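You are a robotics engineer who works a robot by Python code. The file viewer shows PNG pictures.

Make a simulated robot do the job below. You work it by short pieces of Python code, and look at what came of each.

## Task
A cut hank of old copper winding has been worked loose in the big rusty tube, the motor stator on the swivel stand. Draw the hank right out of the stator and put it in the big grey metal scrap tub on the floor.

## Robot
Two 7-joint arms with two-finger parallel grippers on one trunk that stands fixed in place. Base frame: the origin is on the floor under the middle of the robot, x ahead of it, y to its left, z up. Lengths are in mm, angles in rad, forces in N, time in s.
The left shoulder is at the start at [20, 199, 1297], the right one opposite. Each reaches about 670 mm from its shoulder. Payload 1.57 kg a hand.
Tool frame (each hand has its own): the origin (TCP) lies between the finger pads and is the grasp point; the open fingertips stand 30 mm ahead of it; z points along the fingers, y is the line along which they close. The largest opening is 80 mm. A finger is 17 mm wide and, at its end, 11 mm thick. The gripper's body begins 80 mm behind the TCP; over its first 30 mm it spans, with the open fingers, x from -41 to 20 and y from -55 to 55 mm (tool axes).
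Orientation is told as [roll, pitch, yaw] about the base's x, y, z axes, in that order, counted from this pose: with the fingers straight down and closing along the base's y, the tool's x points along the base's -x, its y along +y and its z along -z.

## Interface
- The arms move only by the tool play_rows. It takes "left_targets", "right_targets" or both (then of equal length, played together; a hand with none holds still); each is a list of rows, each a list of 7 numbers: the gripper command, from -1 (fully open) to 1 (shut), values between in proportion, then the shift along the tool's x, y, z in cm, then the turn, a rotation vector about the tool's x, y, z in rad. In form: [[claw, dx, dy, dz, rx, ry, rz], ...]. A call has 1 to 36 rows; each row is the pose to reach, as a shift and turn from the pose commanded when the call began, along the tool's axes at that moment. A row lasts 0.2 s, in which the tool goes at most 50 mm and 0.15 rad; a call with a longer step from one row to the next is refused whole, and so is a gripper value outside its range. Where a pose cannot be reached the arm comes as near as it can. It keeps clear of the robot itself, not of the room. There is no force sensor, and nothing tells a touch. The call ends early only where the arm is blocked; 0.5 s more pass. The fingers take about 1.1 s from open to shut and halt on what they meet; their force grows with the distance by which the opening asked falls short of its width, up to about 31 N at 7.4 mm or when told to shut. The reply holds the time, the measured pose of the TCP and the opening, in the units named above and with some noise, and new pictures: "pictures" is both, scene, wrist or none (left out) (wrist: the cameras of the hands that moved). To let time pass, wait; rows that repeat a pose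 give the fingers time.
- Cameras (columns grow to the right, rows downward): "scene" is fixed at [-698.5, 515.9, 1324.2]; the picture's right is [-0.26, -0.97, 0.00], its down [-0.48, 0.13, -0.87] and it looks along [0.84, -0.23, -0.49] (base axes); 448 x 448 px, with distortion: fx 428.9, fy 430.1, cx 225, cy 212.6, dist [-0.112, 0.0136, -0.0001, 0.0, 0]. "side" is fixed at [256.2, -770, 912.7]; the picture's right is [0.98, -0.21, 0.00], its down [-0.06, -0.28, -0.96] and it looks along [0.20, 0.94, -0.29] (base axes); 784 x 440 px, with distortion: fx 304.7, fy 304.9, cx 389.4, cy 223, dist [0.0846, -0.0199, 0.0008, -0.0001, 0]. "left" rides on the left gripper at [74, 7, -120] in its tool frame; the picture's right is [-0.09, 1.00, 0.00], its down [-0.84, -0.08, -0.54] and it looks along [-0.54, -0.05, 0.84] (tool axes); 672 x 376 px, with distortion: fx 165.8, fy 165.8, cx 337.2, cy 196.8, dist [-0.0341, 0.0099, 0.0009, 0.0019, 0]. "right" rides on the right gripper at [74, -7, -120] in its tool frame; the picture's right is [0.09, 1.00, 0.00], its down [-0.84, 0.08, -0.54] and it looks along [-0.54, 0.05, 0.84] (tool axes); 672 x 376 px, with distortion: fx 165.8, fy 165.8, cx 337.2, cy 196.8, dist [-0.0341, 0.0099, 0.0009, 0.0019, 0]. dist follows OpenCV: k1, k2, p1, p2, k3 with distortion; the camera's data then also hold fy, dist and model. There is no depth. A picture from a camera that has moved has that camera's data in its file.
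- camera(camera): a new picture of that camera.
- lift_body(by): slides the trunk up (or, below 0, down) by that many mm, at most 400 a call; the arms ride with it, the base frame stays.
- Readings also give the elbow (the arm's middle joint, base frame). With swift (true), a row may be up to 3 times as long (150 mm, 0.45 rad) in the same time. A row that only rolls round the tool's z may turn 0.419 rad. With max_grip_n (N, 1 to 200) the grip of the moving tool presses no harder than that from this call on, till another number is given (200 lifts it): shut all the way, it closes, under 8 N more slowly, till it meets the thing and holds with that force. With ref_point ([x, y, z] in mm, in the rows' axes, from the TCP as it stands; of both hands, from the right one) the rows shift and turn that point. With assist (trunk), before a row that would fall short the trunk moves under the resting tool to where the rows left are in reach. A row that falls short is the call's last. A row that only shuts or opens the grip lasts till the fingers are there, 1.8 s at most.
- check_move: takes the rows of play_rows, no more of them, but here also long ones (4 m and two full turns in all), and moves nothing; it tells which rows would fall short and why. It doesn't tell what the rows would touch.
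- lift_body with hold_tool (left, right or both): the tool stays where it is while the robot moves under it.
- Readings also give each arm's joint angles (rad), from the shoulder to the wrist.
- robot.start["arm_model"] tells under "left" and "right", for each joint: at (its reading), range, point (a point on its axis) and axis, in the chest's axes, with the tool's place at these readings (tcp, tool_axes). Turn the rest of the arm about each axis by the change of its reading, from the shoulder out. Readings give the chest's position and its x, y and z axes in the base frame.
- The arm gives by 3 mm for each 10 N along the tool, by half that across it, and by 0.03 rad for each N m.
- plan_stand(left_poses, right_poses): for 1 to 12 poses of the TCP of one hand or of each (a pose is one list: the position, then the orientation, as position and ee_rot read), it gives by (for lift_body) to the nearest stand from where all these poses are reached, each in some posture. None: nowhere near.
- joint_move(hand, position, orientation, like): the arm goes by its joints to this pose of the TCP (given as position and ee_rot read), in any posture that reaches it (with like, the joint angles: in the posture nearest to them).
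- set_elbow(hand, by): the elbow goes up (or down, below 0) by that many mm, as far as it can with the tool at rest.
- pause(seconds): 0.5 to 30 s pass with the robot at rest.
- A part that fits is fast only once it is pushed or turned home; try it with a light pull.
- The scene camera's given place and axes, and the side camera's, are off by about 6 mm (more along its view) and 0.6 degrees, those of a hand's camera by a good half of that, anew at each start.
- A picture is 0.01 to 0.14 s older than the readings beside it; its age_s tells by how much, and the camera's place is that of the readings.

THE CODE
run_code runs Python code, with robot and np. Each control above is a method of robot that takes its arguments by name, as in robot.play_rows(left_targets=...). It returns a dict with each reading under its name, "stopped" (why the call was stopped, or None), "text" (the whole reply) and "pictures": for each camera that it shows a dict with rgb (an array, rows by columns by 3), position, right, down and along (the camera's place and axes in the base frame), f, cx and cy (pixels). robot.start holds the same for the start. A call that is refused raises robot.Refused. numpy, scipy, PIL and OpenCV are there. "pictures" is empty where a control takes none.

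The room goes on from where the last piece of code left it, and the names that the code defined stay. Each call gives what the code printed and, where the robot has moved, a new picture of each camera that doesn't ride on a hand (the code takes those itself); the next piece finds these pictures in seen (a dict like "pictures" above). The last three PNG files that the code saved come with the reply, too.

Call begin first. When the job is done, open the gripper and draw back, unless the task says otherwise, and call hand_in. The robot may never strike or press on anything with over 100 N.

Request:
begin()

```text
The code runs in /workdir/runs/start0.
clock: 0.0
left_position: [317.9, 370.8, 1055.2]
left_ee_rot: [0.0, -0.002, 0.001]
left_gripper_width: 79.9
left_joint angles: [0.571, 1.082, -0.346, 1.684, 1.18, -1.874, 0.274]
left_elbow: [104.2, 407.6, 1207.0]
right_position: [346.9, 25.5, 1158.1]
right_ee_rot: [0.001, 0.0, 0.0]
right_gripper_width: 80.3
right_joint angles: [1.623, -0.007, -1.333, 1.255, -1.595, 1.812, -1.876]
right_elbow: [259.7, -172.0, 1316.6]
trunk travel left (down, up): [-672.0, 568.0]
chest position: [0.4, 0.7, 1297.2]
chest axes: [[1.0, 0.0, 0.0], [0.0, 1.0, 0.0], [0.0, 0.0, 1.0]]
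at 0 s; pictures: scene, side
```

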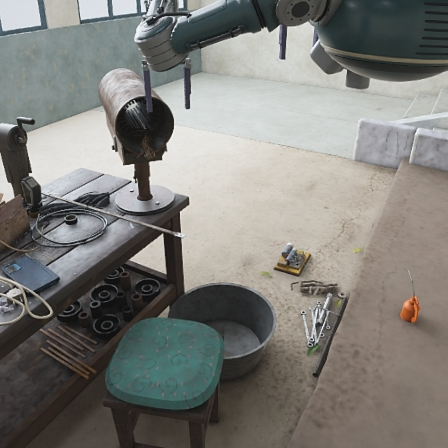

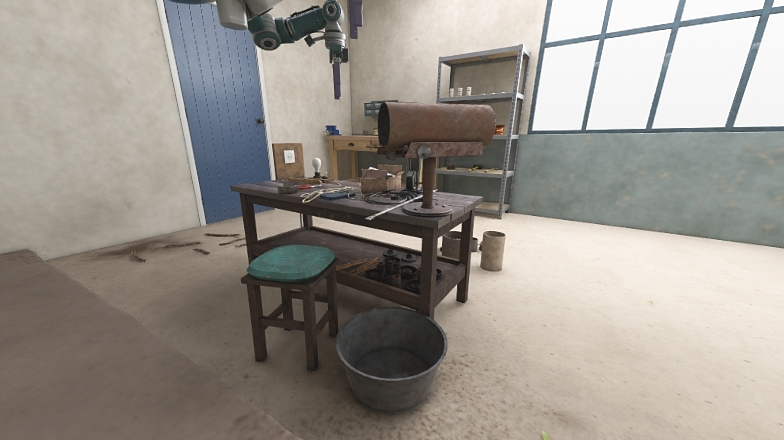

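```python
from PIL import Image
import cv2
print(robot.start.keys())
print(robot.start['arm_model'])
def save(p,name,scale=1,crop=None):
    im=Image.fromarray(p['rgb'].astype(np.uint8))
    if crop: im=im.crop(crop)
    im=im.resize((int(im.width*scale),int(im.height*scale)),Image.LANCZOS); im.save(name)
P={}
for c in ['scene','side','left','right']:
    r=robot.camera(camera=c); P[c]=r['pictures'][c]
    print(c,{k:v for k,v in P[c].items() if k!='rgb'})
save(P['scene'],'a.png',6,(70,40,230,230))
save(P['left'],'b.png',2)
save(P['right'],'c.png',2)
```

```text
dict_keys(['stopped', 'text', 'clock', 'left_position', 'left_ee_rot', 'left_gripper_width', 'left_joint angles', 'left_elbow', 'right_position', 'right_ee_rot', 'right_gripper_width', 'right_joint angles', 'right_elbow', 'trunk travel left (down, up)', 'chest position', 'chest axes', 'pictures', 'arm_model'])
{'left': {'at': [0.57055, 1.0821, -0.3461, 1.68494, 1.18002, -1.87448, 0.27454], 'range': [[-1.15192, 2.96706], [-0.40143, 2.56563], [-2.56563, 2.56563], [0.03491, 2.51327], [-2.86234, 2.86234], [-2.00713, 2.00713], [-3.00197, 3.00197]], 'point': [[20.0, 137.8, 0.0], [20.0, 198.9, 0.0], [38.2, 262.3, -28.4], [105.6, 406.0, -87.8], [180.0, 410.2, -76.2], [317.9, 371.3, -31.3], [317.9, 371.3, -86.3]], 'axis': [[0.0, -1.0, 0.0], [0.8416, 0.0, 0.5401], [-0.2536, -0.8829, 0.3952], [0.163, -0.4417, -0.8822], [-0.9184, 0.2589, -0.2993], [-0.2713, -0.9625, -0.0001], [-0.0002, 0.0, 1.0]], 'slides': [False, False, False, False, False, False, False], 'tcp': [317.9, 371.3, -241.3], 'tool_axes': [[-1.0, 0.0001, -0.0002], [0.0001, 1.0, 0.0], [0.0002, 0.0, -1.0]]}, 'right': {'at': [1.62281, -0.00628, -1.33326, 1.25507, -1.59488, 1.81218, -1.87675], 'range': [[-1.15192, 2.96706], [-0.40143, 2.56563], [-2.56563, 2.56563],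 [0.03491, 2.51327], [-2.86234, 2.86234], [-2.00713, 2.00713], [-3.00197, 3.00197]], 'point': [[20.0, -137.8, 0.0], [20.0, -198.9, 0.0], [91.7, -198.5, 3.7], [258.4, -172.0, 18.6], [304.1, -114.3, 34.9], [348.0, 24.7, 70.8], [348.0, 24.7, 15.8]], 'axis': [[0.0, -1.0, 0.0], [0.052, 0.0, -0.9986], [0.9986, 0.0063, 0.052], [-0.0491, -0.2352, 0.9707], [0.2927, 0.9258, 0.2392], [-0.9535, 0.3014, 0.0], [0.0, 0.0001, -1.0]], 'slides': [False, False, False, False, False, False, False], 'tcp': [348.0, 24.7, -139.2], 'tool_axes': [[-1.0, 0.0003, 0.0], [0.0003, 1.0, 0.0001], [0.0, 0.0001, -1.0]]}}
scene {'position': array([-698.5,  515.9, 1324.2]), 'right': array([-0.2618, -0.9651,  0.    ]), 'down': array([-0.4761,  0.1291, -0.8699]), 'along': array([ 0.8395, -0.2277, -0.4933]), 'f': 428.9, 'cx': 225.0, 'cy': 212.6, 'fy': 430.1, 'dist': array([-1.12e-01,  1.36e-02, -1.00e-04,  0.00e+00,  0.00e+00]), 'model': 'radial', 'age_s': 0.049}
side {'position': array([ 256.2, -770. ,  912.7]), 'right': array([ 0.9782, -0.2077,  0.    ]), 'down': array([-0.0597, -0.2812, -0.9578]), 'along': array([ 0.199 ,  0.9369, -0.2875]), 'f': 304.7, 'cx': 389.4, 'cy': 223.0, 'fy': 304.9, 'dist': array([ 0.0846, -0.0199,  0.0008, -0.0001,  0.    ]), 'model': 'radial', 'age_s': 0.084}
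left {'position': array([ 244.2,  377. , 1175.9]), 'right': array([ 9.130e-02,  9.958e-01, -2.000e-04]), 'down': array([ 0.8364, -0.0765,  0.5429]), 'along': array([ 0.5406, -0.0498, -0.8399]), 'f': 165.8, 'cx': 337.2, 'cy': 196.8, 'fy': 165.8, 'dist': array([-0.0341,  0.0099,  0.0009,  0.0019,  0.    ]), 'model': 'radial', 'age_s': 0.042}
right {'position': array([ 274.6,   18.8, 1278.5]), 'right': array([-0.0922,  0.9958, -0.    ]), 'down': array([0.8357, 0.0774, 0.5436]), 'along': array([ 0.5414,  0.0501, -0.8393]), 'f': 165.8, 'cx': 337.2, 'cy': 196.8, 'fy': 165.8, 'dist': array([-0.0341,  0.0099,  0.0009,  0.0019,  0.    ]), 'model': 'radial', 'age_s': 0.053}
at 0 s; pictures: a.png, b.png, c.png
```

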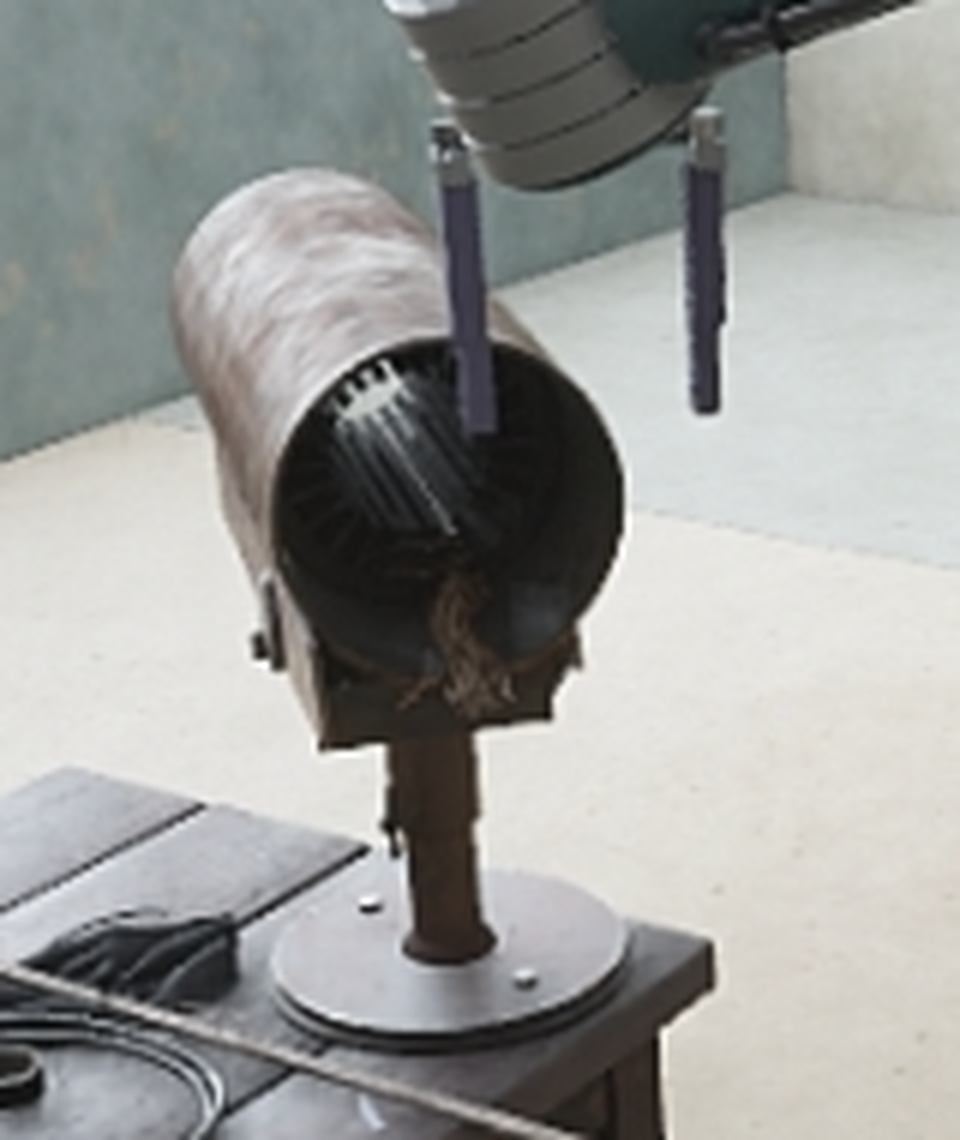

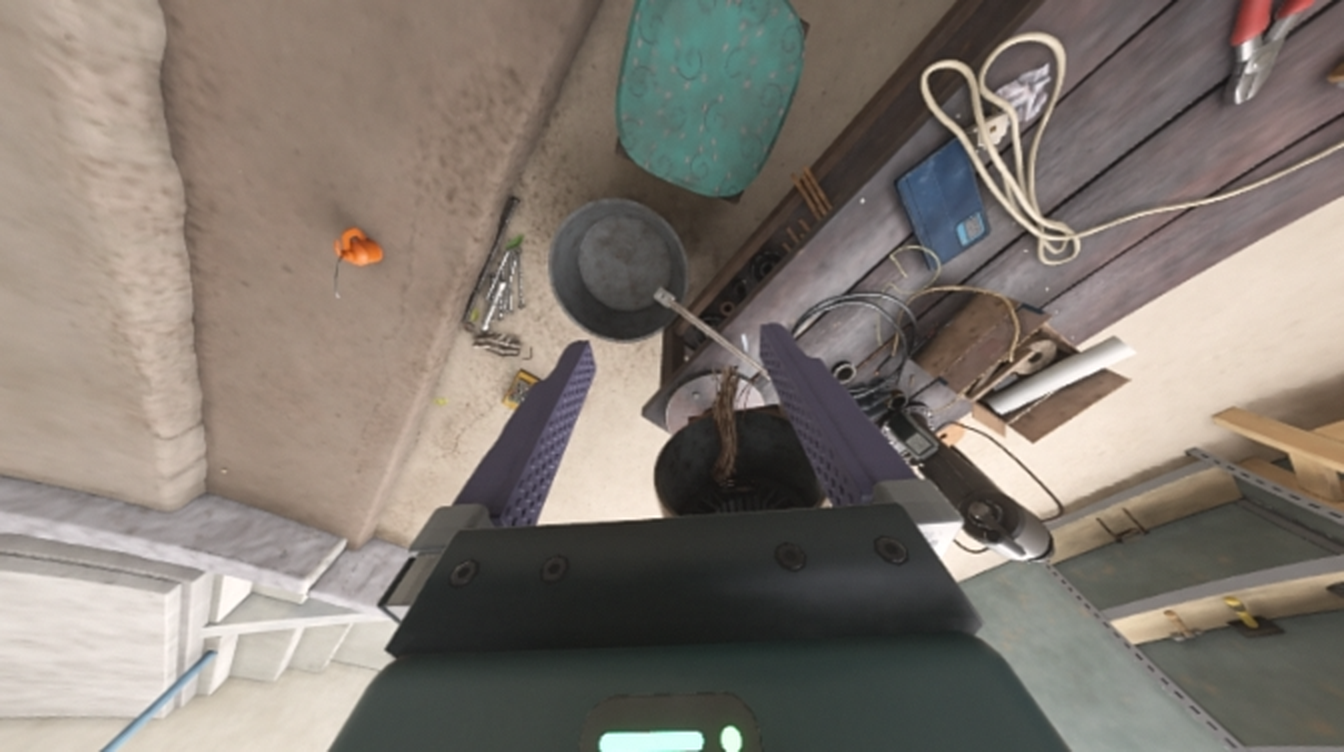

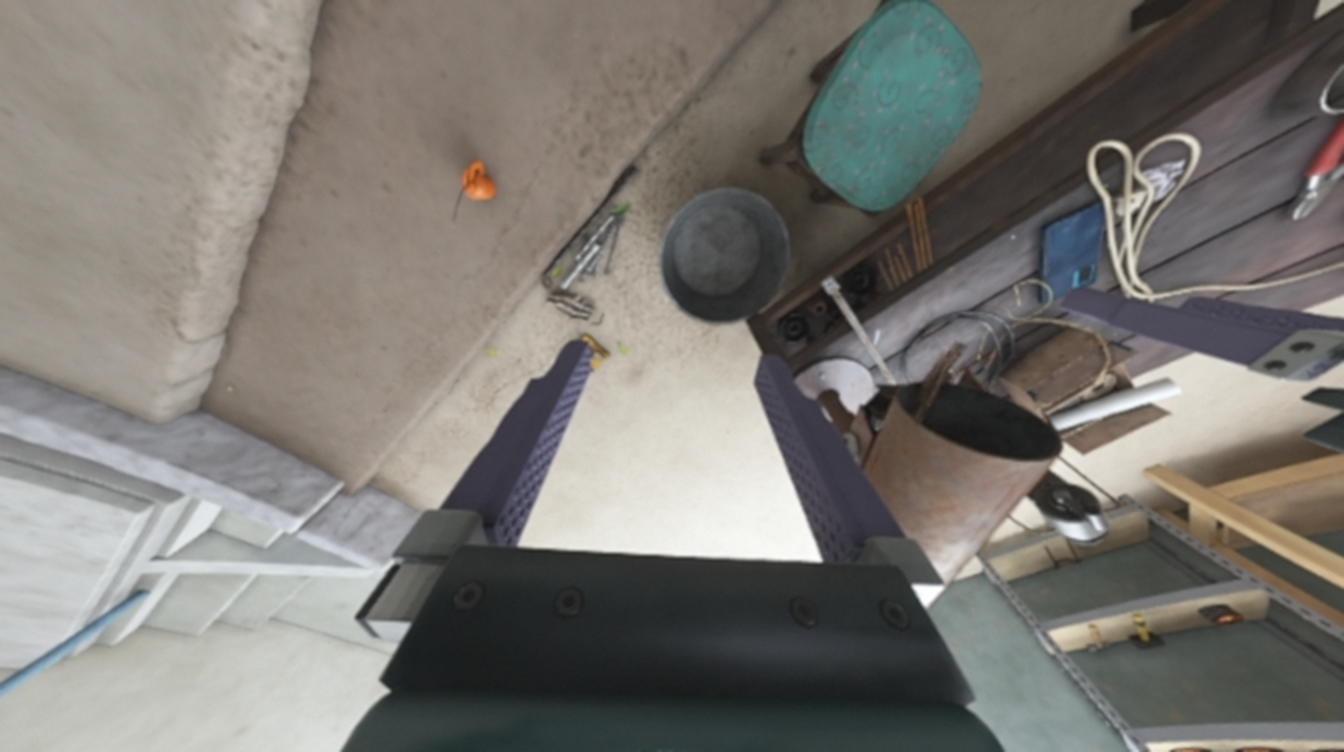

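```python
def Kd(p):
    return np.array([[p['f'],0,p['cx']],[0,p.get('fy',p['f']),p['cy']],[0,0,1.]]), np.array(p['dist'],float)
def Rc(p): return np.array([p['right'],p['down'],p['along']])
def ray(p,u,v):
    K,d=Kd(p)
    x=cv2.undistortPointsIter(np.array([[[u,v]]],float),K,d,None,None,(cv2.TERM_CRITERIA_COUNT|cv2.TERM_CRITERIA_EPS,100,1e-9))[0,0]
    w=Rc(p).T@np.array([x[0],x[1],1.]); return np.array(p['position'],float),w/np.linalg.norm(w)
def proj(p,X):
    K,d=Kd(p); X=np.atleast_2d(np.array(X,float))
    Y=(X-np.array(p['position']))@Rc(p).T
    return cv2.projectPoints(Y,np.zeros(3),np.zeros(3),K,d)[0][:,0]
def tri(obs):
    A=np.zeros((3,3));b=np.zeros(3);rs=[]
    for p,u,v in obs:
        o,w=ray(p,u,v);M=np.eye(3)-np.outer(w,w);A+=M;b+=M@o;rs.append((o,M))
    X=np.linalg.solve(A,b); return X,[round(float(np.linalg.norm(M@(X-o))),1) for o,M in rs]
def onz(p,u,v,z):
    o,w=ray(p,u,v); return o+w*(z-o[2])/w[2]
def grid(p,name,crop,scale,step=10,gamma=1.0,pts=None):
    x0,y0,x1,y1=crop
    a=p['rgb'].astype(float)/255; a=(a**gamma*255).astype(np.uint8)
    im=np.array(Image.fromarray(a).crop(crop).resize(((x1-x0)*scale,(y1-y0)*scale),Image.BICUBIC))
    for x in range((x0//step+1)*step,x1,step):
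        X=int((x-x0+.5)*scale); cv2.line(im,(X,0),(X,8),(255,255,0),1); cv2.putText(im,str(x),(X-12,20),0,0.38,(255,255,0),1)
    for y in range((y0//step+1)*step,y1,step):
        Y=int((y-y0+.5)*scale); cv2.line(im,(0,Y),(8,Y),(255,255,0),1); cv2.putText(im,str(y),(10,Y+4),0,0.38,(255,255,0),1)
    if pts is not None:
        for u,v in pts: cv2.circle(im,(int((u-x0+.5)*scale),int((v-y0+.5)*scale)),2,(0,255,0),-1)
    Image.fromarray(im).save(name)
grid(P['left'],'a.png',(310,160,430,270),8,gamma=0.7)
grid(P['right'],'b.png',(400,150,550,290),7,gamma=0.7)
grid(P['side'],'c.png',(350,85,510,225),7,gamma=0.7)
```

```text
at 0 s; pictures: a.png, b.png, c.png
```

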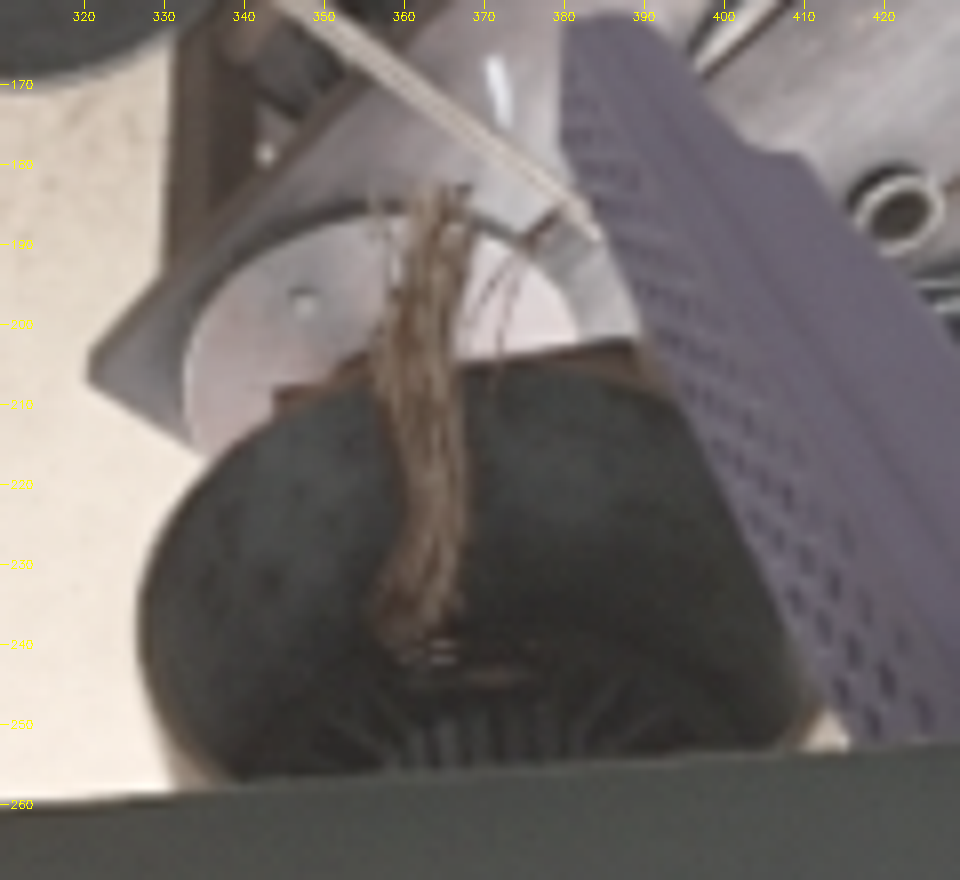

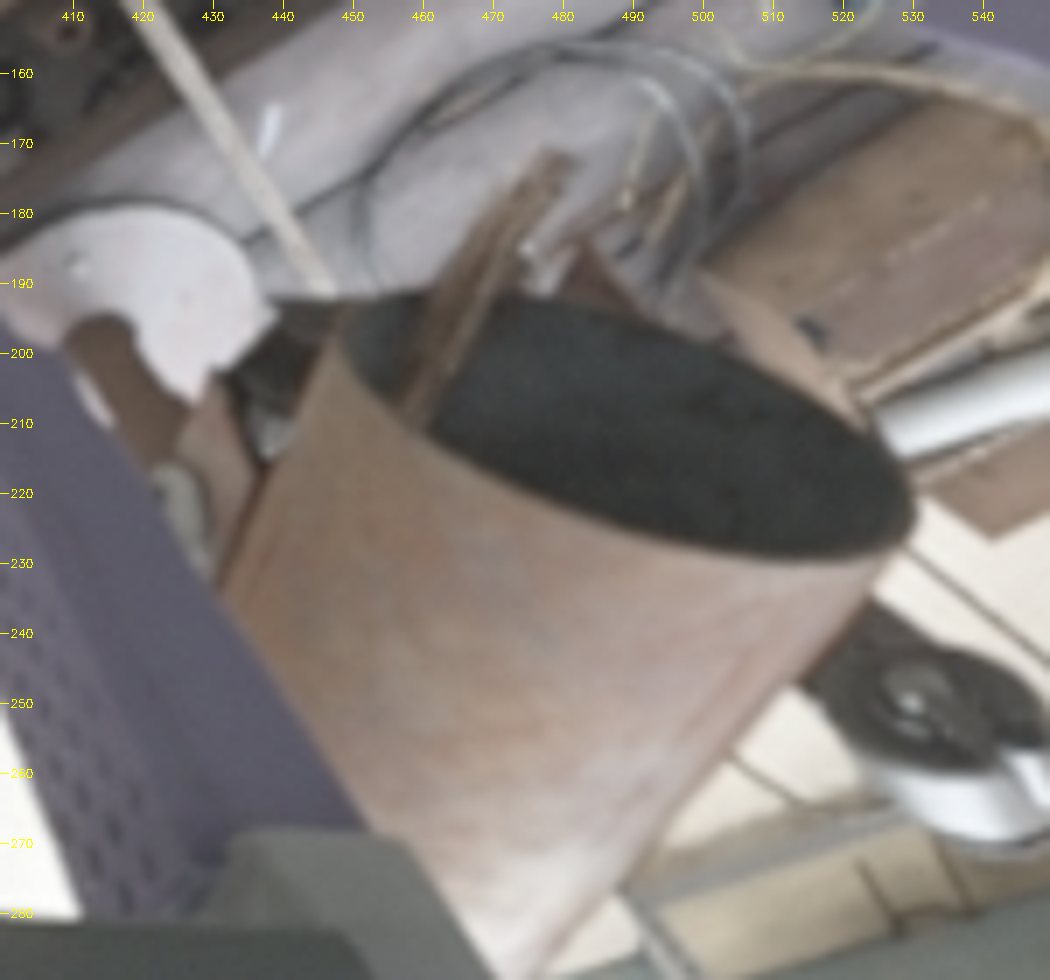

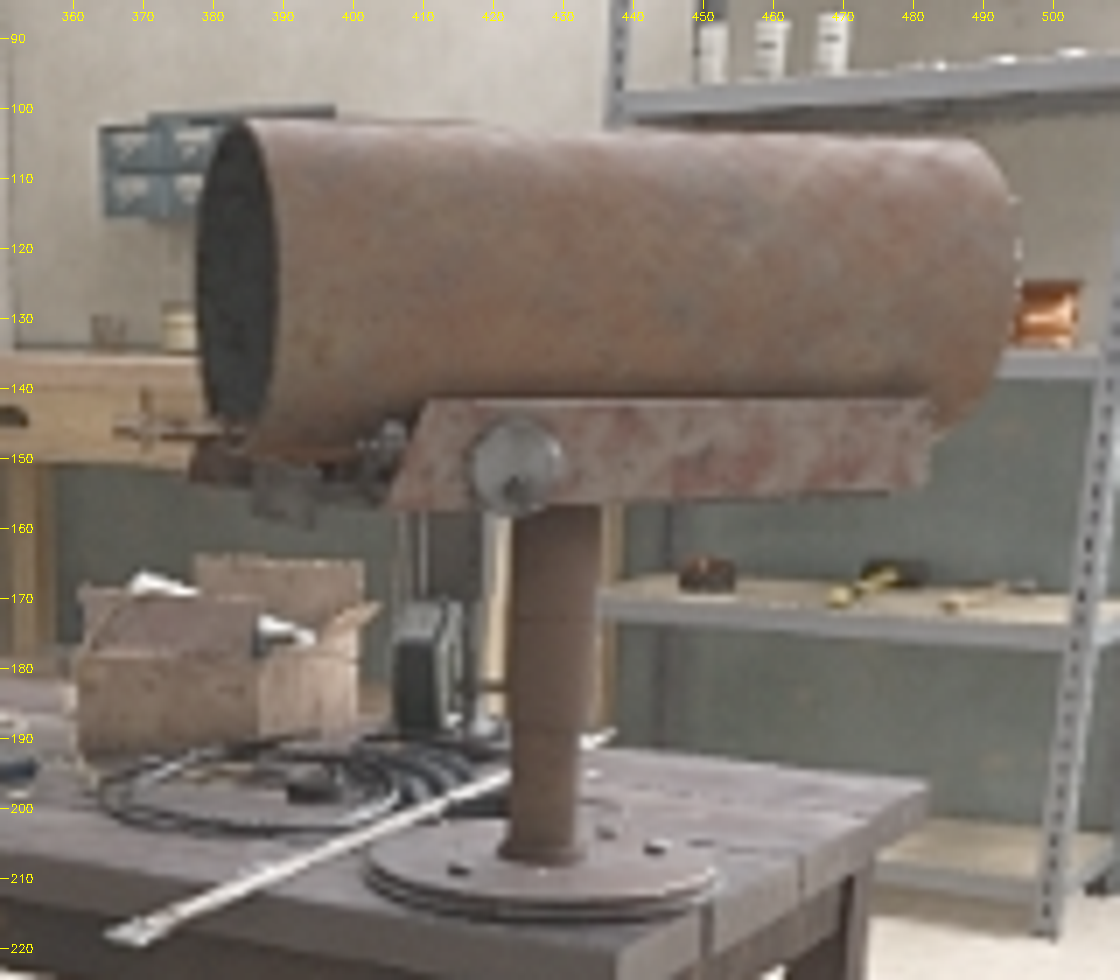

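```python
S,D,L,R=P['scene'],P['side'],P['left'],P['right']
tip=tri([(L,364,184),(R,479,172),(D,367,146),(S,70+480/6,40+700/6)]);print('tip',tip)
print('tip',tri([(L,364,184),(R,479,172)]))
print('root',tri([(L,361,238),(S,70+455/6,40+580/6)]))
print('bolt',tri([(L,347.5,197),(R,411,187.5),(D,415,209),(S,70+527/6-.5,40+978/6-.5)]))
print('rodend',tri([(L,665/2,297/2),(R,830/2,286/2),(D,368,218),(S,181,235)]))
from scipy.optimize import least_squares
def fitcircle(obs,c0,n0,r0,fixn=False):
    def pts(x):
        n=np.array([np.cos(x[4])*np.cos(x[3]),np.cos(x[4])*np.sin(x[3]),np.sin(x[4])]) if not fixn else np.array(n0,float)
        return x[:3],n,x[5]
    def res(x):
        c,n,r=pts(x); a=np.cross(n,[0.1,0.2,0.97]);a/=np.linalg.norm(a);b=np.cross(n,a)
        t=np.linspace(0,2*np.pi,1440)[:,None]; C=c+r*(np.cos(t)*a+np.sin(t)*b)
        out=[]
        for p,uv in obs:
            q=proj(p,C)
            for w in uv: out.append(np.min(np.linalg.norm(q-np.array(w),axis=1)))
        return np.array(out)
    s=least_squares(res,list(c0)+[np.arctan2(n0[1],n0[0]),np.arcsin(n0[2]) if not fixn else 0,r0],diff_step=None,x_scale=[10,10,10,.1,.1,10],jac='3-point')
    return pts(s.x),np.round(s.fun,1)
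sc=lambda l:[(70+u/6-.5,40+v/6-.5) for u,v in l]
mouth=[(S,sc([(275,500),(310,400),(400,342),(560,380),(625,500),(590,610),(530,665),(350,655),(295,590)])),
 (D,[(377.7,124),(379.5,109),(384,101.7),(388,110),(389.3,126),(388,140),(380,140)]),
 (L,[(326.7,238),(330,224),(340,213.5),(350,208.5),(375,206),(390,209),(331,252),(409,252)]),
 (R,[(448,197),(455,192),(470,191.5),(490,195),(510,203),(525,213),(530.5,223),(525,228.5),(510,230),(490,227),(470,218.5),(455,208)])]
print(fitcircle(mouth,[450,390,930],[-1,0,0],85))
grid(S,'a.png',(150,260,300,400),7)
grid(D,'b.png',(320,295,460,420),7)
```

```text
tip (array([422.99671642, 422.93179817, 864.75305159]), [6.5, 1.2, 6.7, 10.4])
tip (array([419.54775618, 418.82183098, 867.73779059]), [3.4, 3.4])
root (array([566.34000013, 415.73532357, 881.30819596]), [7.9, 7.9])
bolt (array([614.79096374, 392.15263271, 616.62587656]), [8.7, 4.0, 8.9, 13.2])
rodend (array([417.00140065, 348.62981678, 601.23000281]), [5.4, 6.5, 9.7, 9.1])
((array([487.19026865, 420.71547022, 939.63164393]), array([-0.99765703, -0.06417562,  0.02370543]), np.float64(84.74436632587998)), array([2.6, 3.9, 2.8, 1.7, 3.3, 3.8, 2.6, 0. , 1.1, 0.7, 0.2, 2.1, 1.2,
       0.4, 0.3, 0.2, 1.6, 2.6, 2.5, 2. , 0.4, 0.2, 0.7, 5.1, 0.5, 1.9,
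       1.9, 0.7, 0.1, 0.7, 0.7, 0.4, 0.3, 0.9, 0.7, 0.4]))
at 0 s; pictures: a.png, b.png
```

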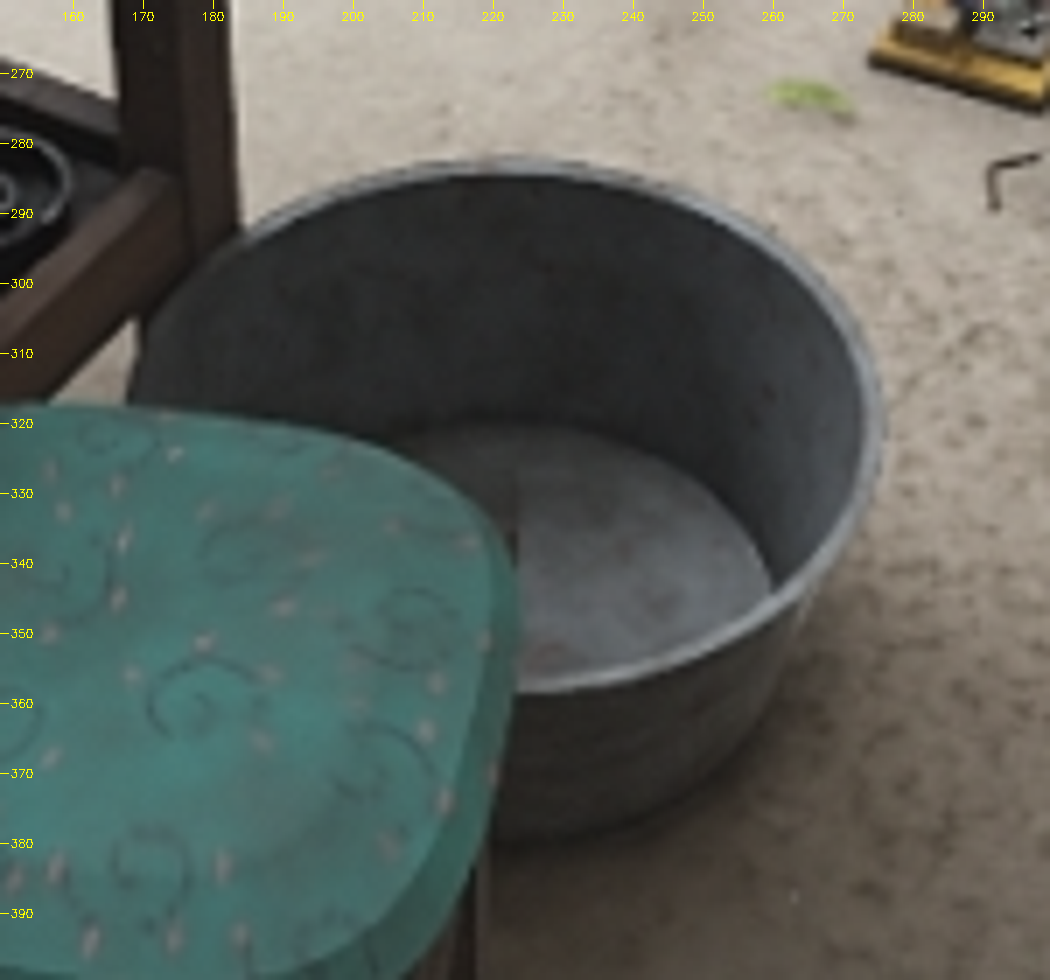

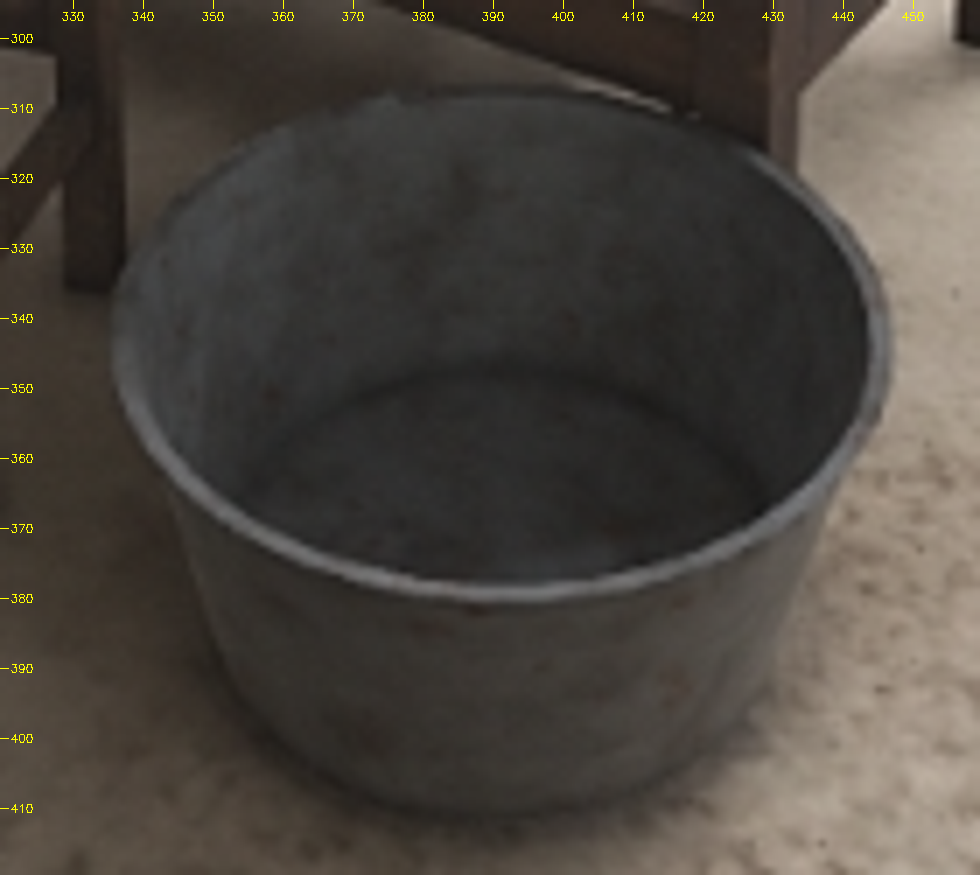

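```python
tub=[(S,[(190,289.5),(205,284.5),(225,283),(245,287),(262,296),(273,312),(273,327),(262,344),(245,354),(228,357)]),
(D,[(336.5,343),(342,357),(355,370),(375,378),(395,379.5),(415,375.5),(433,365),(445,345),(440,328),(428,317),(395,307.5),(365,311),(345,323)]),
(L,[(551/2,270/2),(620/2,199/2),(688/2,268/2),(620/2,340/2)]),
(R,[(661/2,258/2),(727/2,188/2),(789/2,252/2),(725/2,321/2)])]
print(fitcircle(tub,[450,150,200],[0,0,1],200,fixn=True))
print('bench corner',tri([(L,320.5,206),(S,70+712/6,40+942/6),(D,437,221)]))
for uv in [(320.5,206),(700/2,345/2),(900/2,125/2),(1000/2,30/2)]: print('bench edge',onz(L,*uv,600))
print('stool',tri([(S,166,358),(D,291,258),(R,895/2,100/2)]))
for uv in [(618,110),(640,165),(715,197),(760,170),(803,50),(640,0)]: print('stool edge',onz(L,uv[0]/2,uv[1]/2,440))
# tube back
print(onz(D,488,104.5,1025), onz(S,70+290/6,40+170/6,1025))
print('post',tri([(D,427,207),(S,70+450/6,40+945/6)]))
```

```text
((array([474.32702512, 198.71323049, 172.11634293]), array([0., 0., 1.]), np.float64(200.97230431531952)), array([4. , 3. , 1.9, 0.7, 0.2, 2.4, 4.1, 3.7, 2.5, 2.4, 2.1, 1.7, 2.5,
       2.7, 2.2, 1.1, 0.7, 1.7, 2.1, 1.9, 1.6, 0.3, 1. , 1.2, 1.6, 0.5,
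       0.7, 0.4, 0. , 0.2, 0.1]))
bench corner (array([662.69750705, 273.21998503, 596.89241479]), [8.3, 13.8, 7.8])
bench edge [655.16186192 267.15513327 600.        ]
bench edge [510.32425825 400.99774968 600.        ]
bench edge [203.25180632 692.02122623 600.        ]
bench edge [121.2552832  787.39002248 600.        ]
stool (array([102.34550622, 451.19058193, 419.49121378]), [13.8, 5.2, 13.0])
stool edge [127.65725455 288.78785146 440.        ]
stool edge [210.63767847 315.42173412 440.        ]
stool edge [275.53094209 451.99785118 440.        ]
stool edge [238.75835328 536.53293722 440.        ]
stool edge [ 80.45493515 598.19131959 440.        ]
stool edge [  1.94590296 344.96305596 440.        ]
[1022.73950901  638.31094992 1025.        ] [ 936.18032148  474.59532465 1025.        ]
post (array([680.13494244, 436.71369063, 610.71799853]), [8.0, 8.0])
at 0 s; pictures: none, as the robot has not moved
```

```python
from scipy.spatial.transform import Rotation as Rot
R0=np.diag([-1.,1,-1])
def RM(rpy): return Rot.from_euler('xyz',rpy).as_matrix()@R0
def RPY(M): return Rot.from_matrix(M@R0.T).as_euler('xyz')
ST=dict(robot.start); GR={'left':-1,'right':-1}
def upd(r):
    for k,v in r.items():
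        if k not in('pictures',): ST[k]=v
    return r
def pose(h): return np.array(ST[h+'_position'],float),RM(ST[h+'_ee_rot'])
def show(r=None):
    for h in ['left','right']:
        print(h,ST[h+'_position'],ST[h+'_ee_rot'],'w',ST[h+'_gripper_width'],'q',ST[h+'_joint angles'],'el',ST[h+'_elbow'])
    print('chest',ST['chest position'],'clock',ST['clock'],'stopped',ST.get('stopped'))
def mkrows(h,wps,step=25,rstep=0.08,g=None):
    p0,M0=pose(h); g=GR[h] if g is None else g
    rows=[];pp,MM=p0,M0
    for p,rpy in wps:
        p=np.array(p,float);M=MM if rpy is None else RM(rpy)
        rv=Rot.from_matrix(MM.T@M).as_rotvec()
        n=max(1,int(np.ceil(max(np.linalg.norm(p-pp)/step,np.linalg.norm(rv)/rstep))))
        for i in range(1,n+1):
            s=i/n; q=pp+(p-pp)*s; Q=MM@Rot.from_rotvec(rv*s).as_matrix()
            rows.append([float(g)]+list(map(float,M0.T@(q-p0)/10))+list(map(float,Rot.from_matrix(M0.T@Q).as_rotvec())))
        pp,MM=p,M
    return rows
def go(h,wps,step=25,rstep=0.08,g=None,**kw):
    if g is not None: GR[h]=g
    rows=mkrows(h,wps,step,rstep)
    r=upd(robot.play_rows(**{h+'_targets':rows},**kw))
    if r['stopped']: print('STOP',r['text'])
    return r
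def chk(h,wps,step=40,rstep=0.14):
    r=robot.check_move(**{h+'_targets':mkrows(h,wps,step,rstep)}); print(r['text']); return r
def cam(c): return robot.camera(camera=c)['pictures'][c]
print('cradle',tri([(L,344,208.5),(D,405,157),(S,70+552/6,40+718/6)]))
for pit in [0,-0.4,-0.8]:
    print(pit,robot.plan_stand(left_poses=[[x,420,870,0,pit,0] for x in (460,350,250,150,50)])['text'])
print(robot.plan_stand(left_poses=[[430,170,250,0,0,0]])['text'])
```

```text
cradle (array([544.7423131 , 374.27410186, 809.45360395]), [20.2, 17.4, 7.5])
0 by: None
-0.4 by: -200.0
-0.8 by: -200.0
by: None
at 0 s; pictures: scene, side
```

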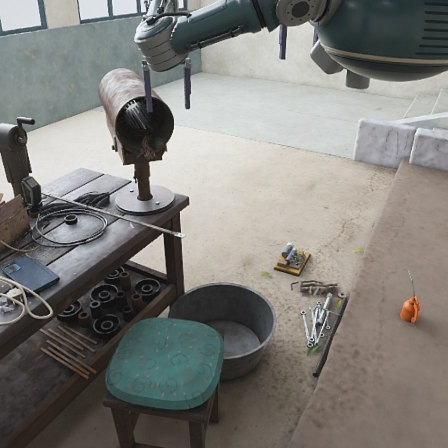

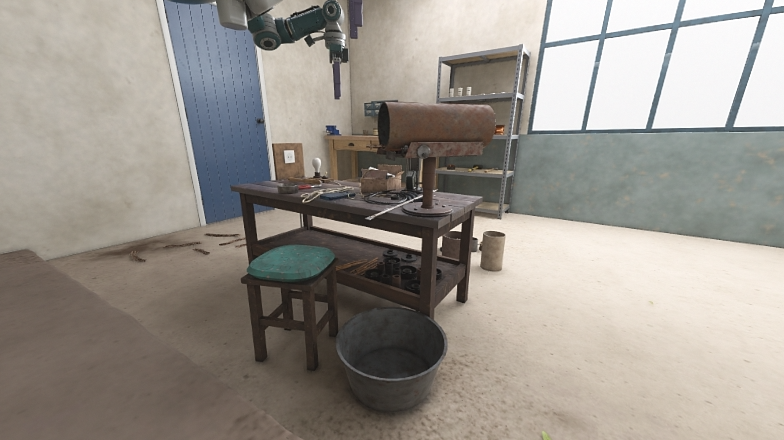

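```python
AM=robot.start['arm_model']
def fk(h,q,allp=False):
    m=AM[h];T=np.eye(4);pts=[]
    for i in range(7):
        a=np.array(m['axis'][i]);a=a/np.linalg.norm(a);p=np.array(m['point'][i])
        pts.append(T[:3,:3]@p+T[:3,3])
        Rr=Rot.from_rotvec(a*(q[i]-m['at'][i])).as_matrix();E=np.eye(4);E[:3,:3]=Rr;E[:3,3]=p-Rr@p;T=T@E
    tcp=T[:3,:3]@np.array(m['tcp'])+T[:3,3];M=T[:3,:3]@np.array(m['tool_axes']).T
    return (tcp,M,pts) if allp else (tcp,M)
def ik(h,p,rpy,cz,q0,w=2.0):
    rg=np.array(AM[h]['range']);M=RM(rpy);p=np.array(p,float)-[0,0,cz];q0=np.clip(q0,rg[:,0]+.051,rg[:,1]-.051)
    def f(q):
        t,N=fk(h,q);return np.r_[t-p,200*Rot.from_matrix(M.T@N).as_rotvec(),w*(q-q0)]
    s=least_squares(f,q0,bounds=(rg[:,0]+.05,rg[:,1]-.05),max_nfev=60);return s.x,np.linalg.norm(s.fun[:6])
q0=np.array(ST['left_joint angles'])
for cz in [1100,1000]:
  for pit in [-0.45,-0.8]:
    q=q0;print('cz',cz,'pit',pit)
    for x in [460,360,260,160,60,-20]:
        q,e=ik('left',[x,420,870],[0,pit,0],cz,q);print('  ',x,np.round(q,2),round(e,1),np.round(fk('left',q,True)[2][3]+[0,0,cz]))
for p,rp in [([430,170,250],[0,-0.5,0]),([430,170,200],[0,-0.6,0]),([400,170,150],[0,-0.5,0]),([350,170,150],[0,-0.3,0])]:
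    print(p,rp,robot.plan_stand(left_poses=[p+rp])['text'])
```

```text
cz 1100 pit -0.45
   460 [ 0.85  0.89 -0.4   1.15  0.97 -1.4  -0.09] 0.1 [ 155.  378. 1013.]
   360 [ 0.14  0.99  0.24  1.75  1.   -1.56  0.02] 0.1 [ 63. 402. 978.]
   260 [-0.29  0.73  0.83  2.13  1.01 -1.78 -0.11] 0.0 [-11. 373. 937.]
   160 [-0.54  0.45  1.26  2.33  1.16 -1.9  -0.34] 0.0 [-77. 326. 920.]
   60 [-0.7   0.2   1.63  2.33  1.36 -1.96 -0.67] 0.0 [-129.  271.  925.]
   -20 [-0.83  0.05  1.83  2.18  1.48 -1.96 -0.97] 0.0 [-161.  235.  945.]
cz 1100 pit -0.8
   460 [ 0.35  0.98 -0.1   1.49  0.99 -0.99 -0.01] 0.0 [ 91. 396. 982.]
   360 [-0.26  0.82  0.56  1.94  0.98 -1.17 -0.08] 0.0 [  2. 383. 946.]
   260 [-0.61  0.53  0.98  2.22  1.14 -1.27 -0.28] 0.0 [-80. 339. 932.]
   160 [-0.82  0.22  1.31  2.3   1.42 -1.33 -0.61] 0.0 [-142.  276.  940.]
   60 [-0.94 -0.01  1.56  2.17  1.7  -1.47 -0.99] 0.0 [-173.  222.  958.]
   -20 [-1.01 -0.1   1.7   1.94  1.85 -1.62 -1.28] 0.0 [-186.  202.  975.]
cz 1000 pit -0.45
   460 [ 1.16  0.89 -0.44  1.13  0.95 -1.67 -0.09] 0.1 [175. 378. 958.]
   360 [ 0.86  1.51 -0.59  1.73  1.49 -1.41  0.2 ] 0.1 [ 56. 437. 998.]
   260 [ 1.08  2.05 -1.01  2.11  1.76 -1.11  0.13] 0.0 [ -54.  421. 1056.]
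   160 [ 1.31  2.49 -1.23  2.31  1.91 -1.12 -0.15] 0.0 [-147.  364. 1053.]
   60 [ 2.05  2.52 -1.21  2.24  1.81 -1.96 -0.24] 28.1 [-144.  359.  925.]
   -20 [ 1.79  2.52 -1.18  1.93  1.87 -1.96 -0.52] 84.5 [-157.  359.  970.]
cz 1000 pit -0.8
   460 [ 0.62  1.06 -0.11  1.56  1.05 -1.29  0.04] 0.0 [110. 406. 918.]
   360 [ 0.08  0.87  0.64  2.01  1.03 -1.61 -0.02] 0.0 [ 53. 393. 861.]
   260 [-0.13  0.66  1.15  2.29  1.19 -1.89 -0.15] 0.0 [  8. 365. 826.]
   160 [-0.43  0.51  1.65  2.37  1.54 -1.96 -0.28] 0.0 [-64. 339. 823.]
   60 [-0.72  0.29  2.02  2.24  1.84 -1.96 -0.56] 0.0 [-136.  291.  841.]
   -20 [-0.95  0.12  2.12  2.    1.98 -1.96 -0.89] 0.0 [-179.  249.  874.]
[430, 170, 250] [0, -0.5, 0] by: -600.0
[430, 170, 200] [0, -0.6, 0] by: -600.0
[400, 170, 150] [0, -0.5, 0] by: None
[350, 170, 150] [0, -0.3, 0] by: -600.0
at 0 s; pictures: scene, side
```

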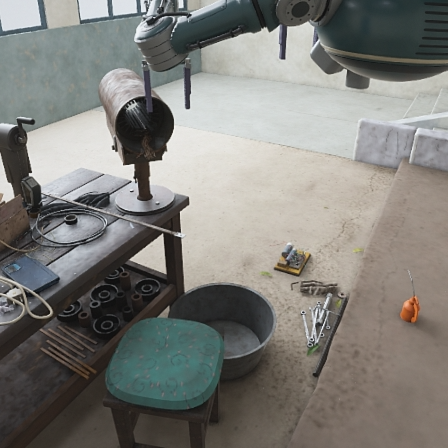

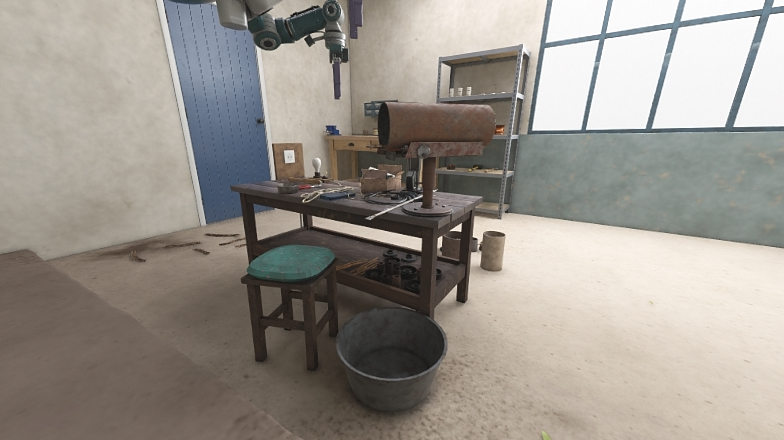

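```python
r=go('left',[([320,410,1090],[0,-0.7,0])]);show()
r=upd(robot.lift_body(by=-160));show()
V1=cam('left');grid(V1,'a.png',(0,0,672,376),2,step=50,gamma=0.8)
```

```text
left [320.4, 410.7, 1091.2] [-0.002, -0.697, 0.005] w 79.9 q [-0.454, 0.906, 0.744, 2.114, 1.086, -1.307, 0.052] el [-20.7, 396.0, 1169.1]
right [347.0, 25.5, 1158.1] [0.001, 0.0, 0.0] w 80.3 q [1.62, -0.005, -1.335, 1.257, -1.597, 1.81, -1.876] el [259.7, -172.0, 1316.6]
chest [0.0, -0.6, 1298.3] clock 2.3 stopped None
left [320.3, 410.9, 931.7] [-0.002, -0.697, 0.004] w 79.9 q [-0.447, 0.902, 0.742, 2.114, 1.084, -1.314, 0.052] el [-21.3, 400.2, 1010.4]
right [348.7, 24.5, 997.5] [0.001, 0.0, 0.0] w 80.3 q [1.618, -0.007, -1.33, 1.255, -1.6, 1.813, -1.878] el [256.0, -174.2, 1156.8]
chest [-0.2, -0.3, 1137.9] clock 4.9 stopped None
at 5 s; pictures: scene, side, a.png
```

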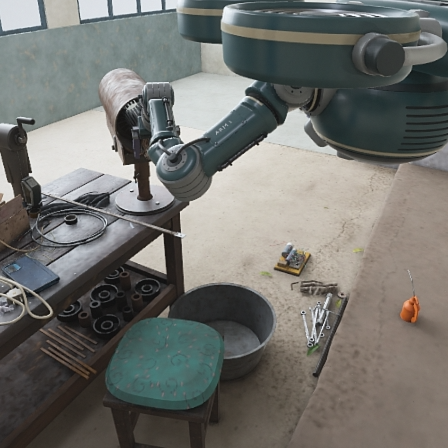

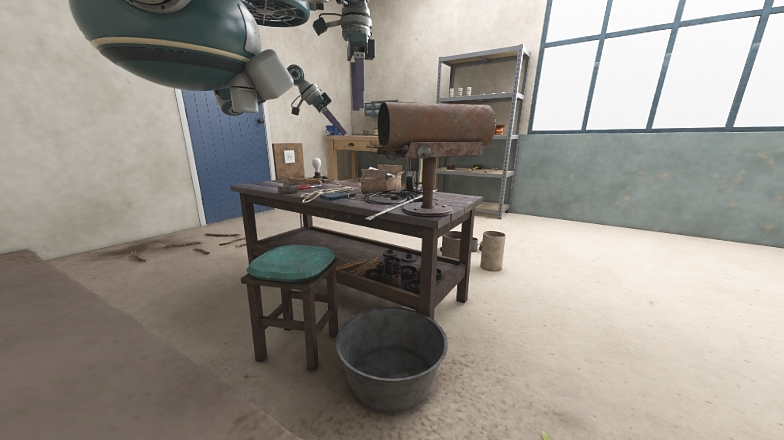

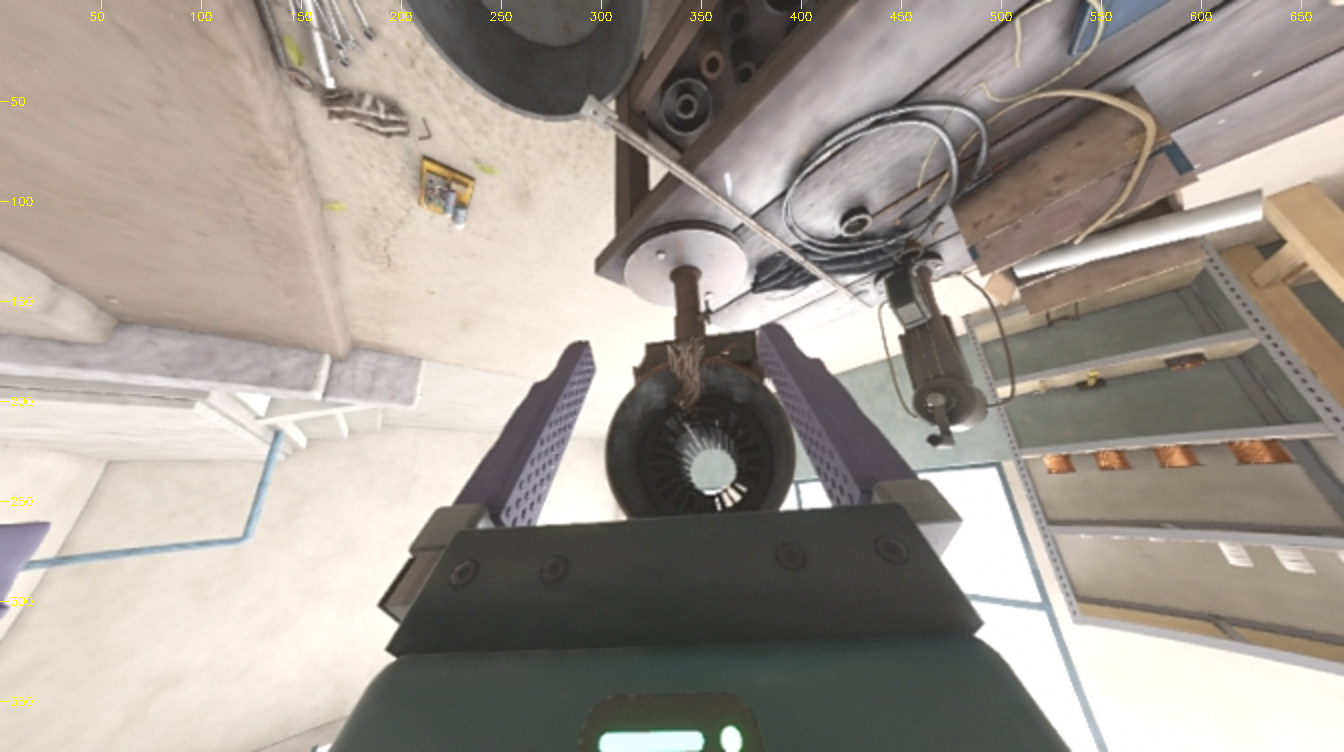

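```python
grid(V1,'a.png',(295,155,405,265),9,gamma=0.6)
r=go('left',[([385,418,945],[0,-0.55,0])]);
chk('right',[([350,170,960],[0.55,-0.3,0.0])])
chk('right',[([380,200,920],[0.0,-0.6,1.2])])
show()
V2=cam('left');grid(V2,'b.png',(280,140,420,270),8,gamma=0.6)
```

```text
every row is in reach
right hand would fall short: row 10 (row 10: joint 7 at its end (1 is at the shoulder); short by 6.0 mm and 0.035 rad; another posture of the arm reaches the last pose; with assist the robot looks for a place from which the rows are in reach)
left [384.0, 417.6, 942.8] [-0.002, -0.549, -0.003] w 79.9 q [0.166, 1.307, 0.009, 1.744, 1.251, -1.244, 0.169] el [57.5, 429.4, 1083.7]
right [348.6, 24.5, 997.6] [0.001, 0.0, 0.0] w 80.3 q [1.618, -0.007, -1.33, 1.255, -1.6, 1.813, -1.878] el [256.0, -174.2, 1156.8]
chest [-0.3, -0.3, 1137.9] clock 6.0 stopped None
at 6 s; pictures: scene, side, a.png, b.png
```

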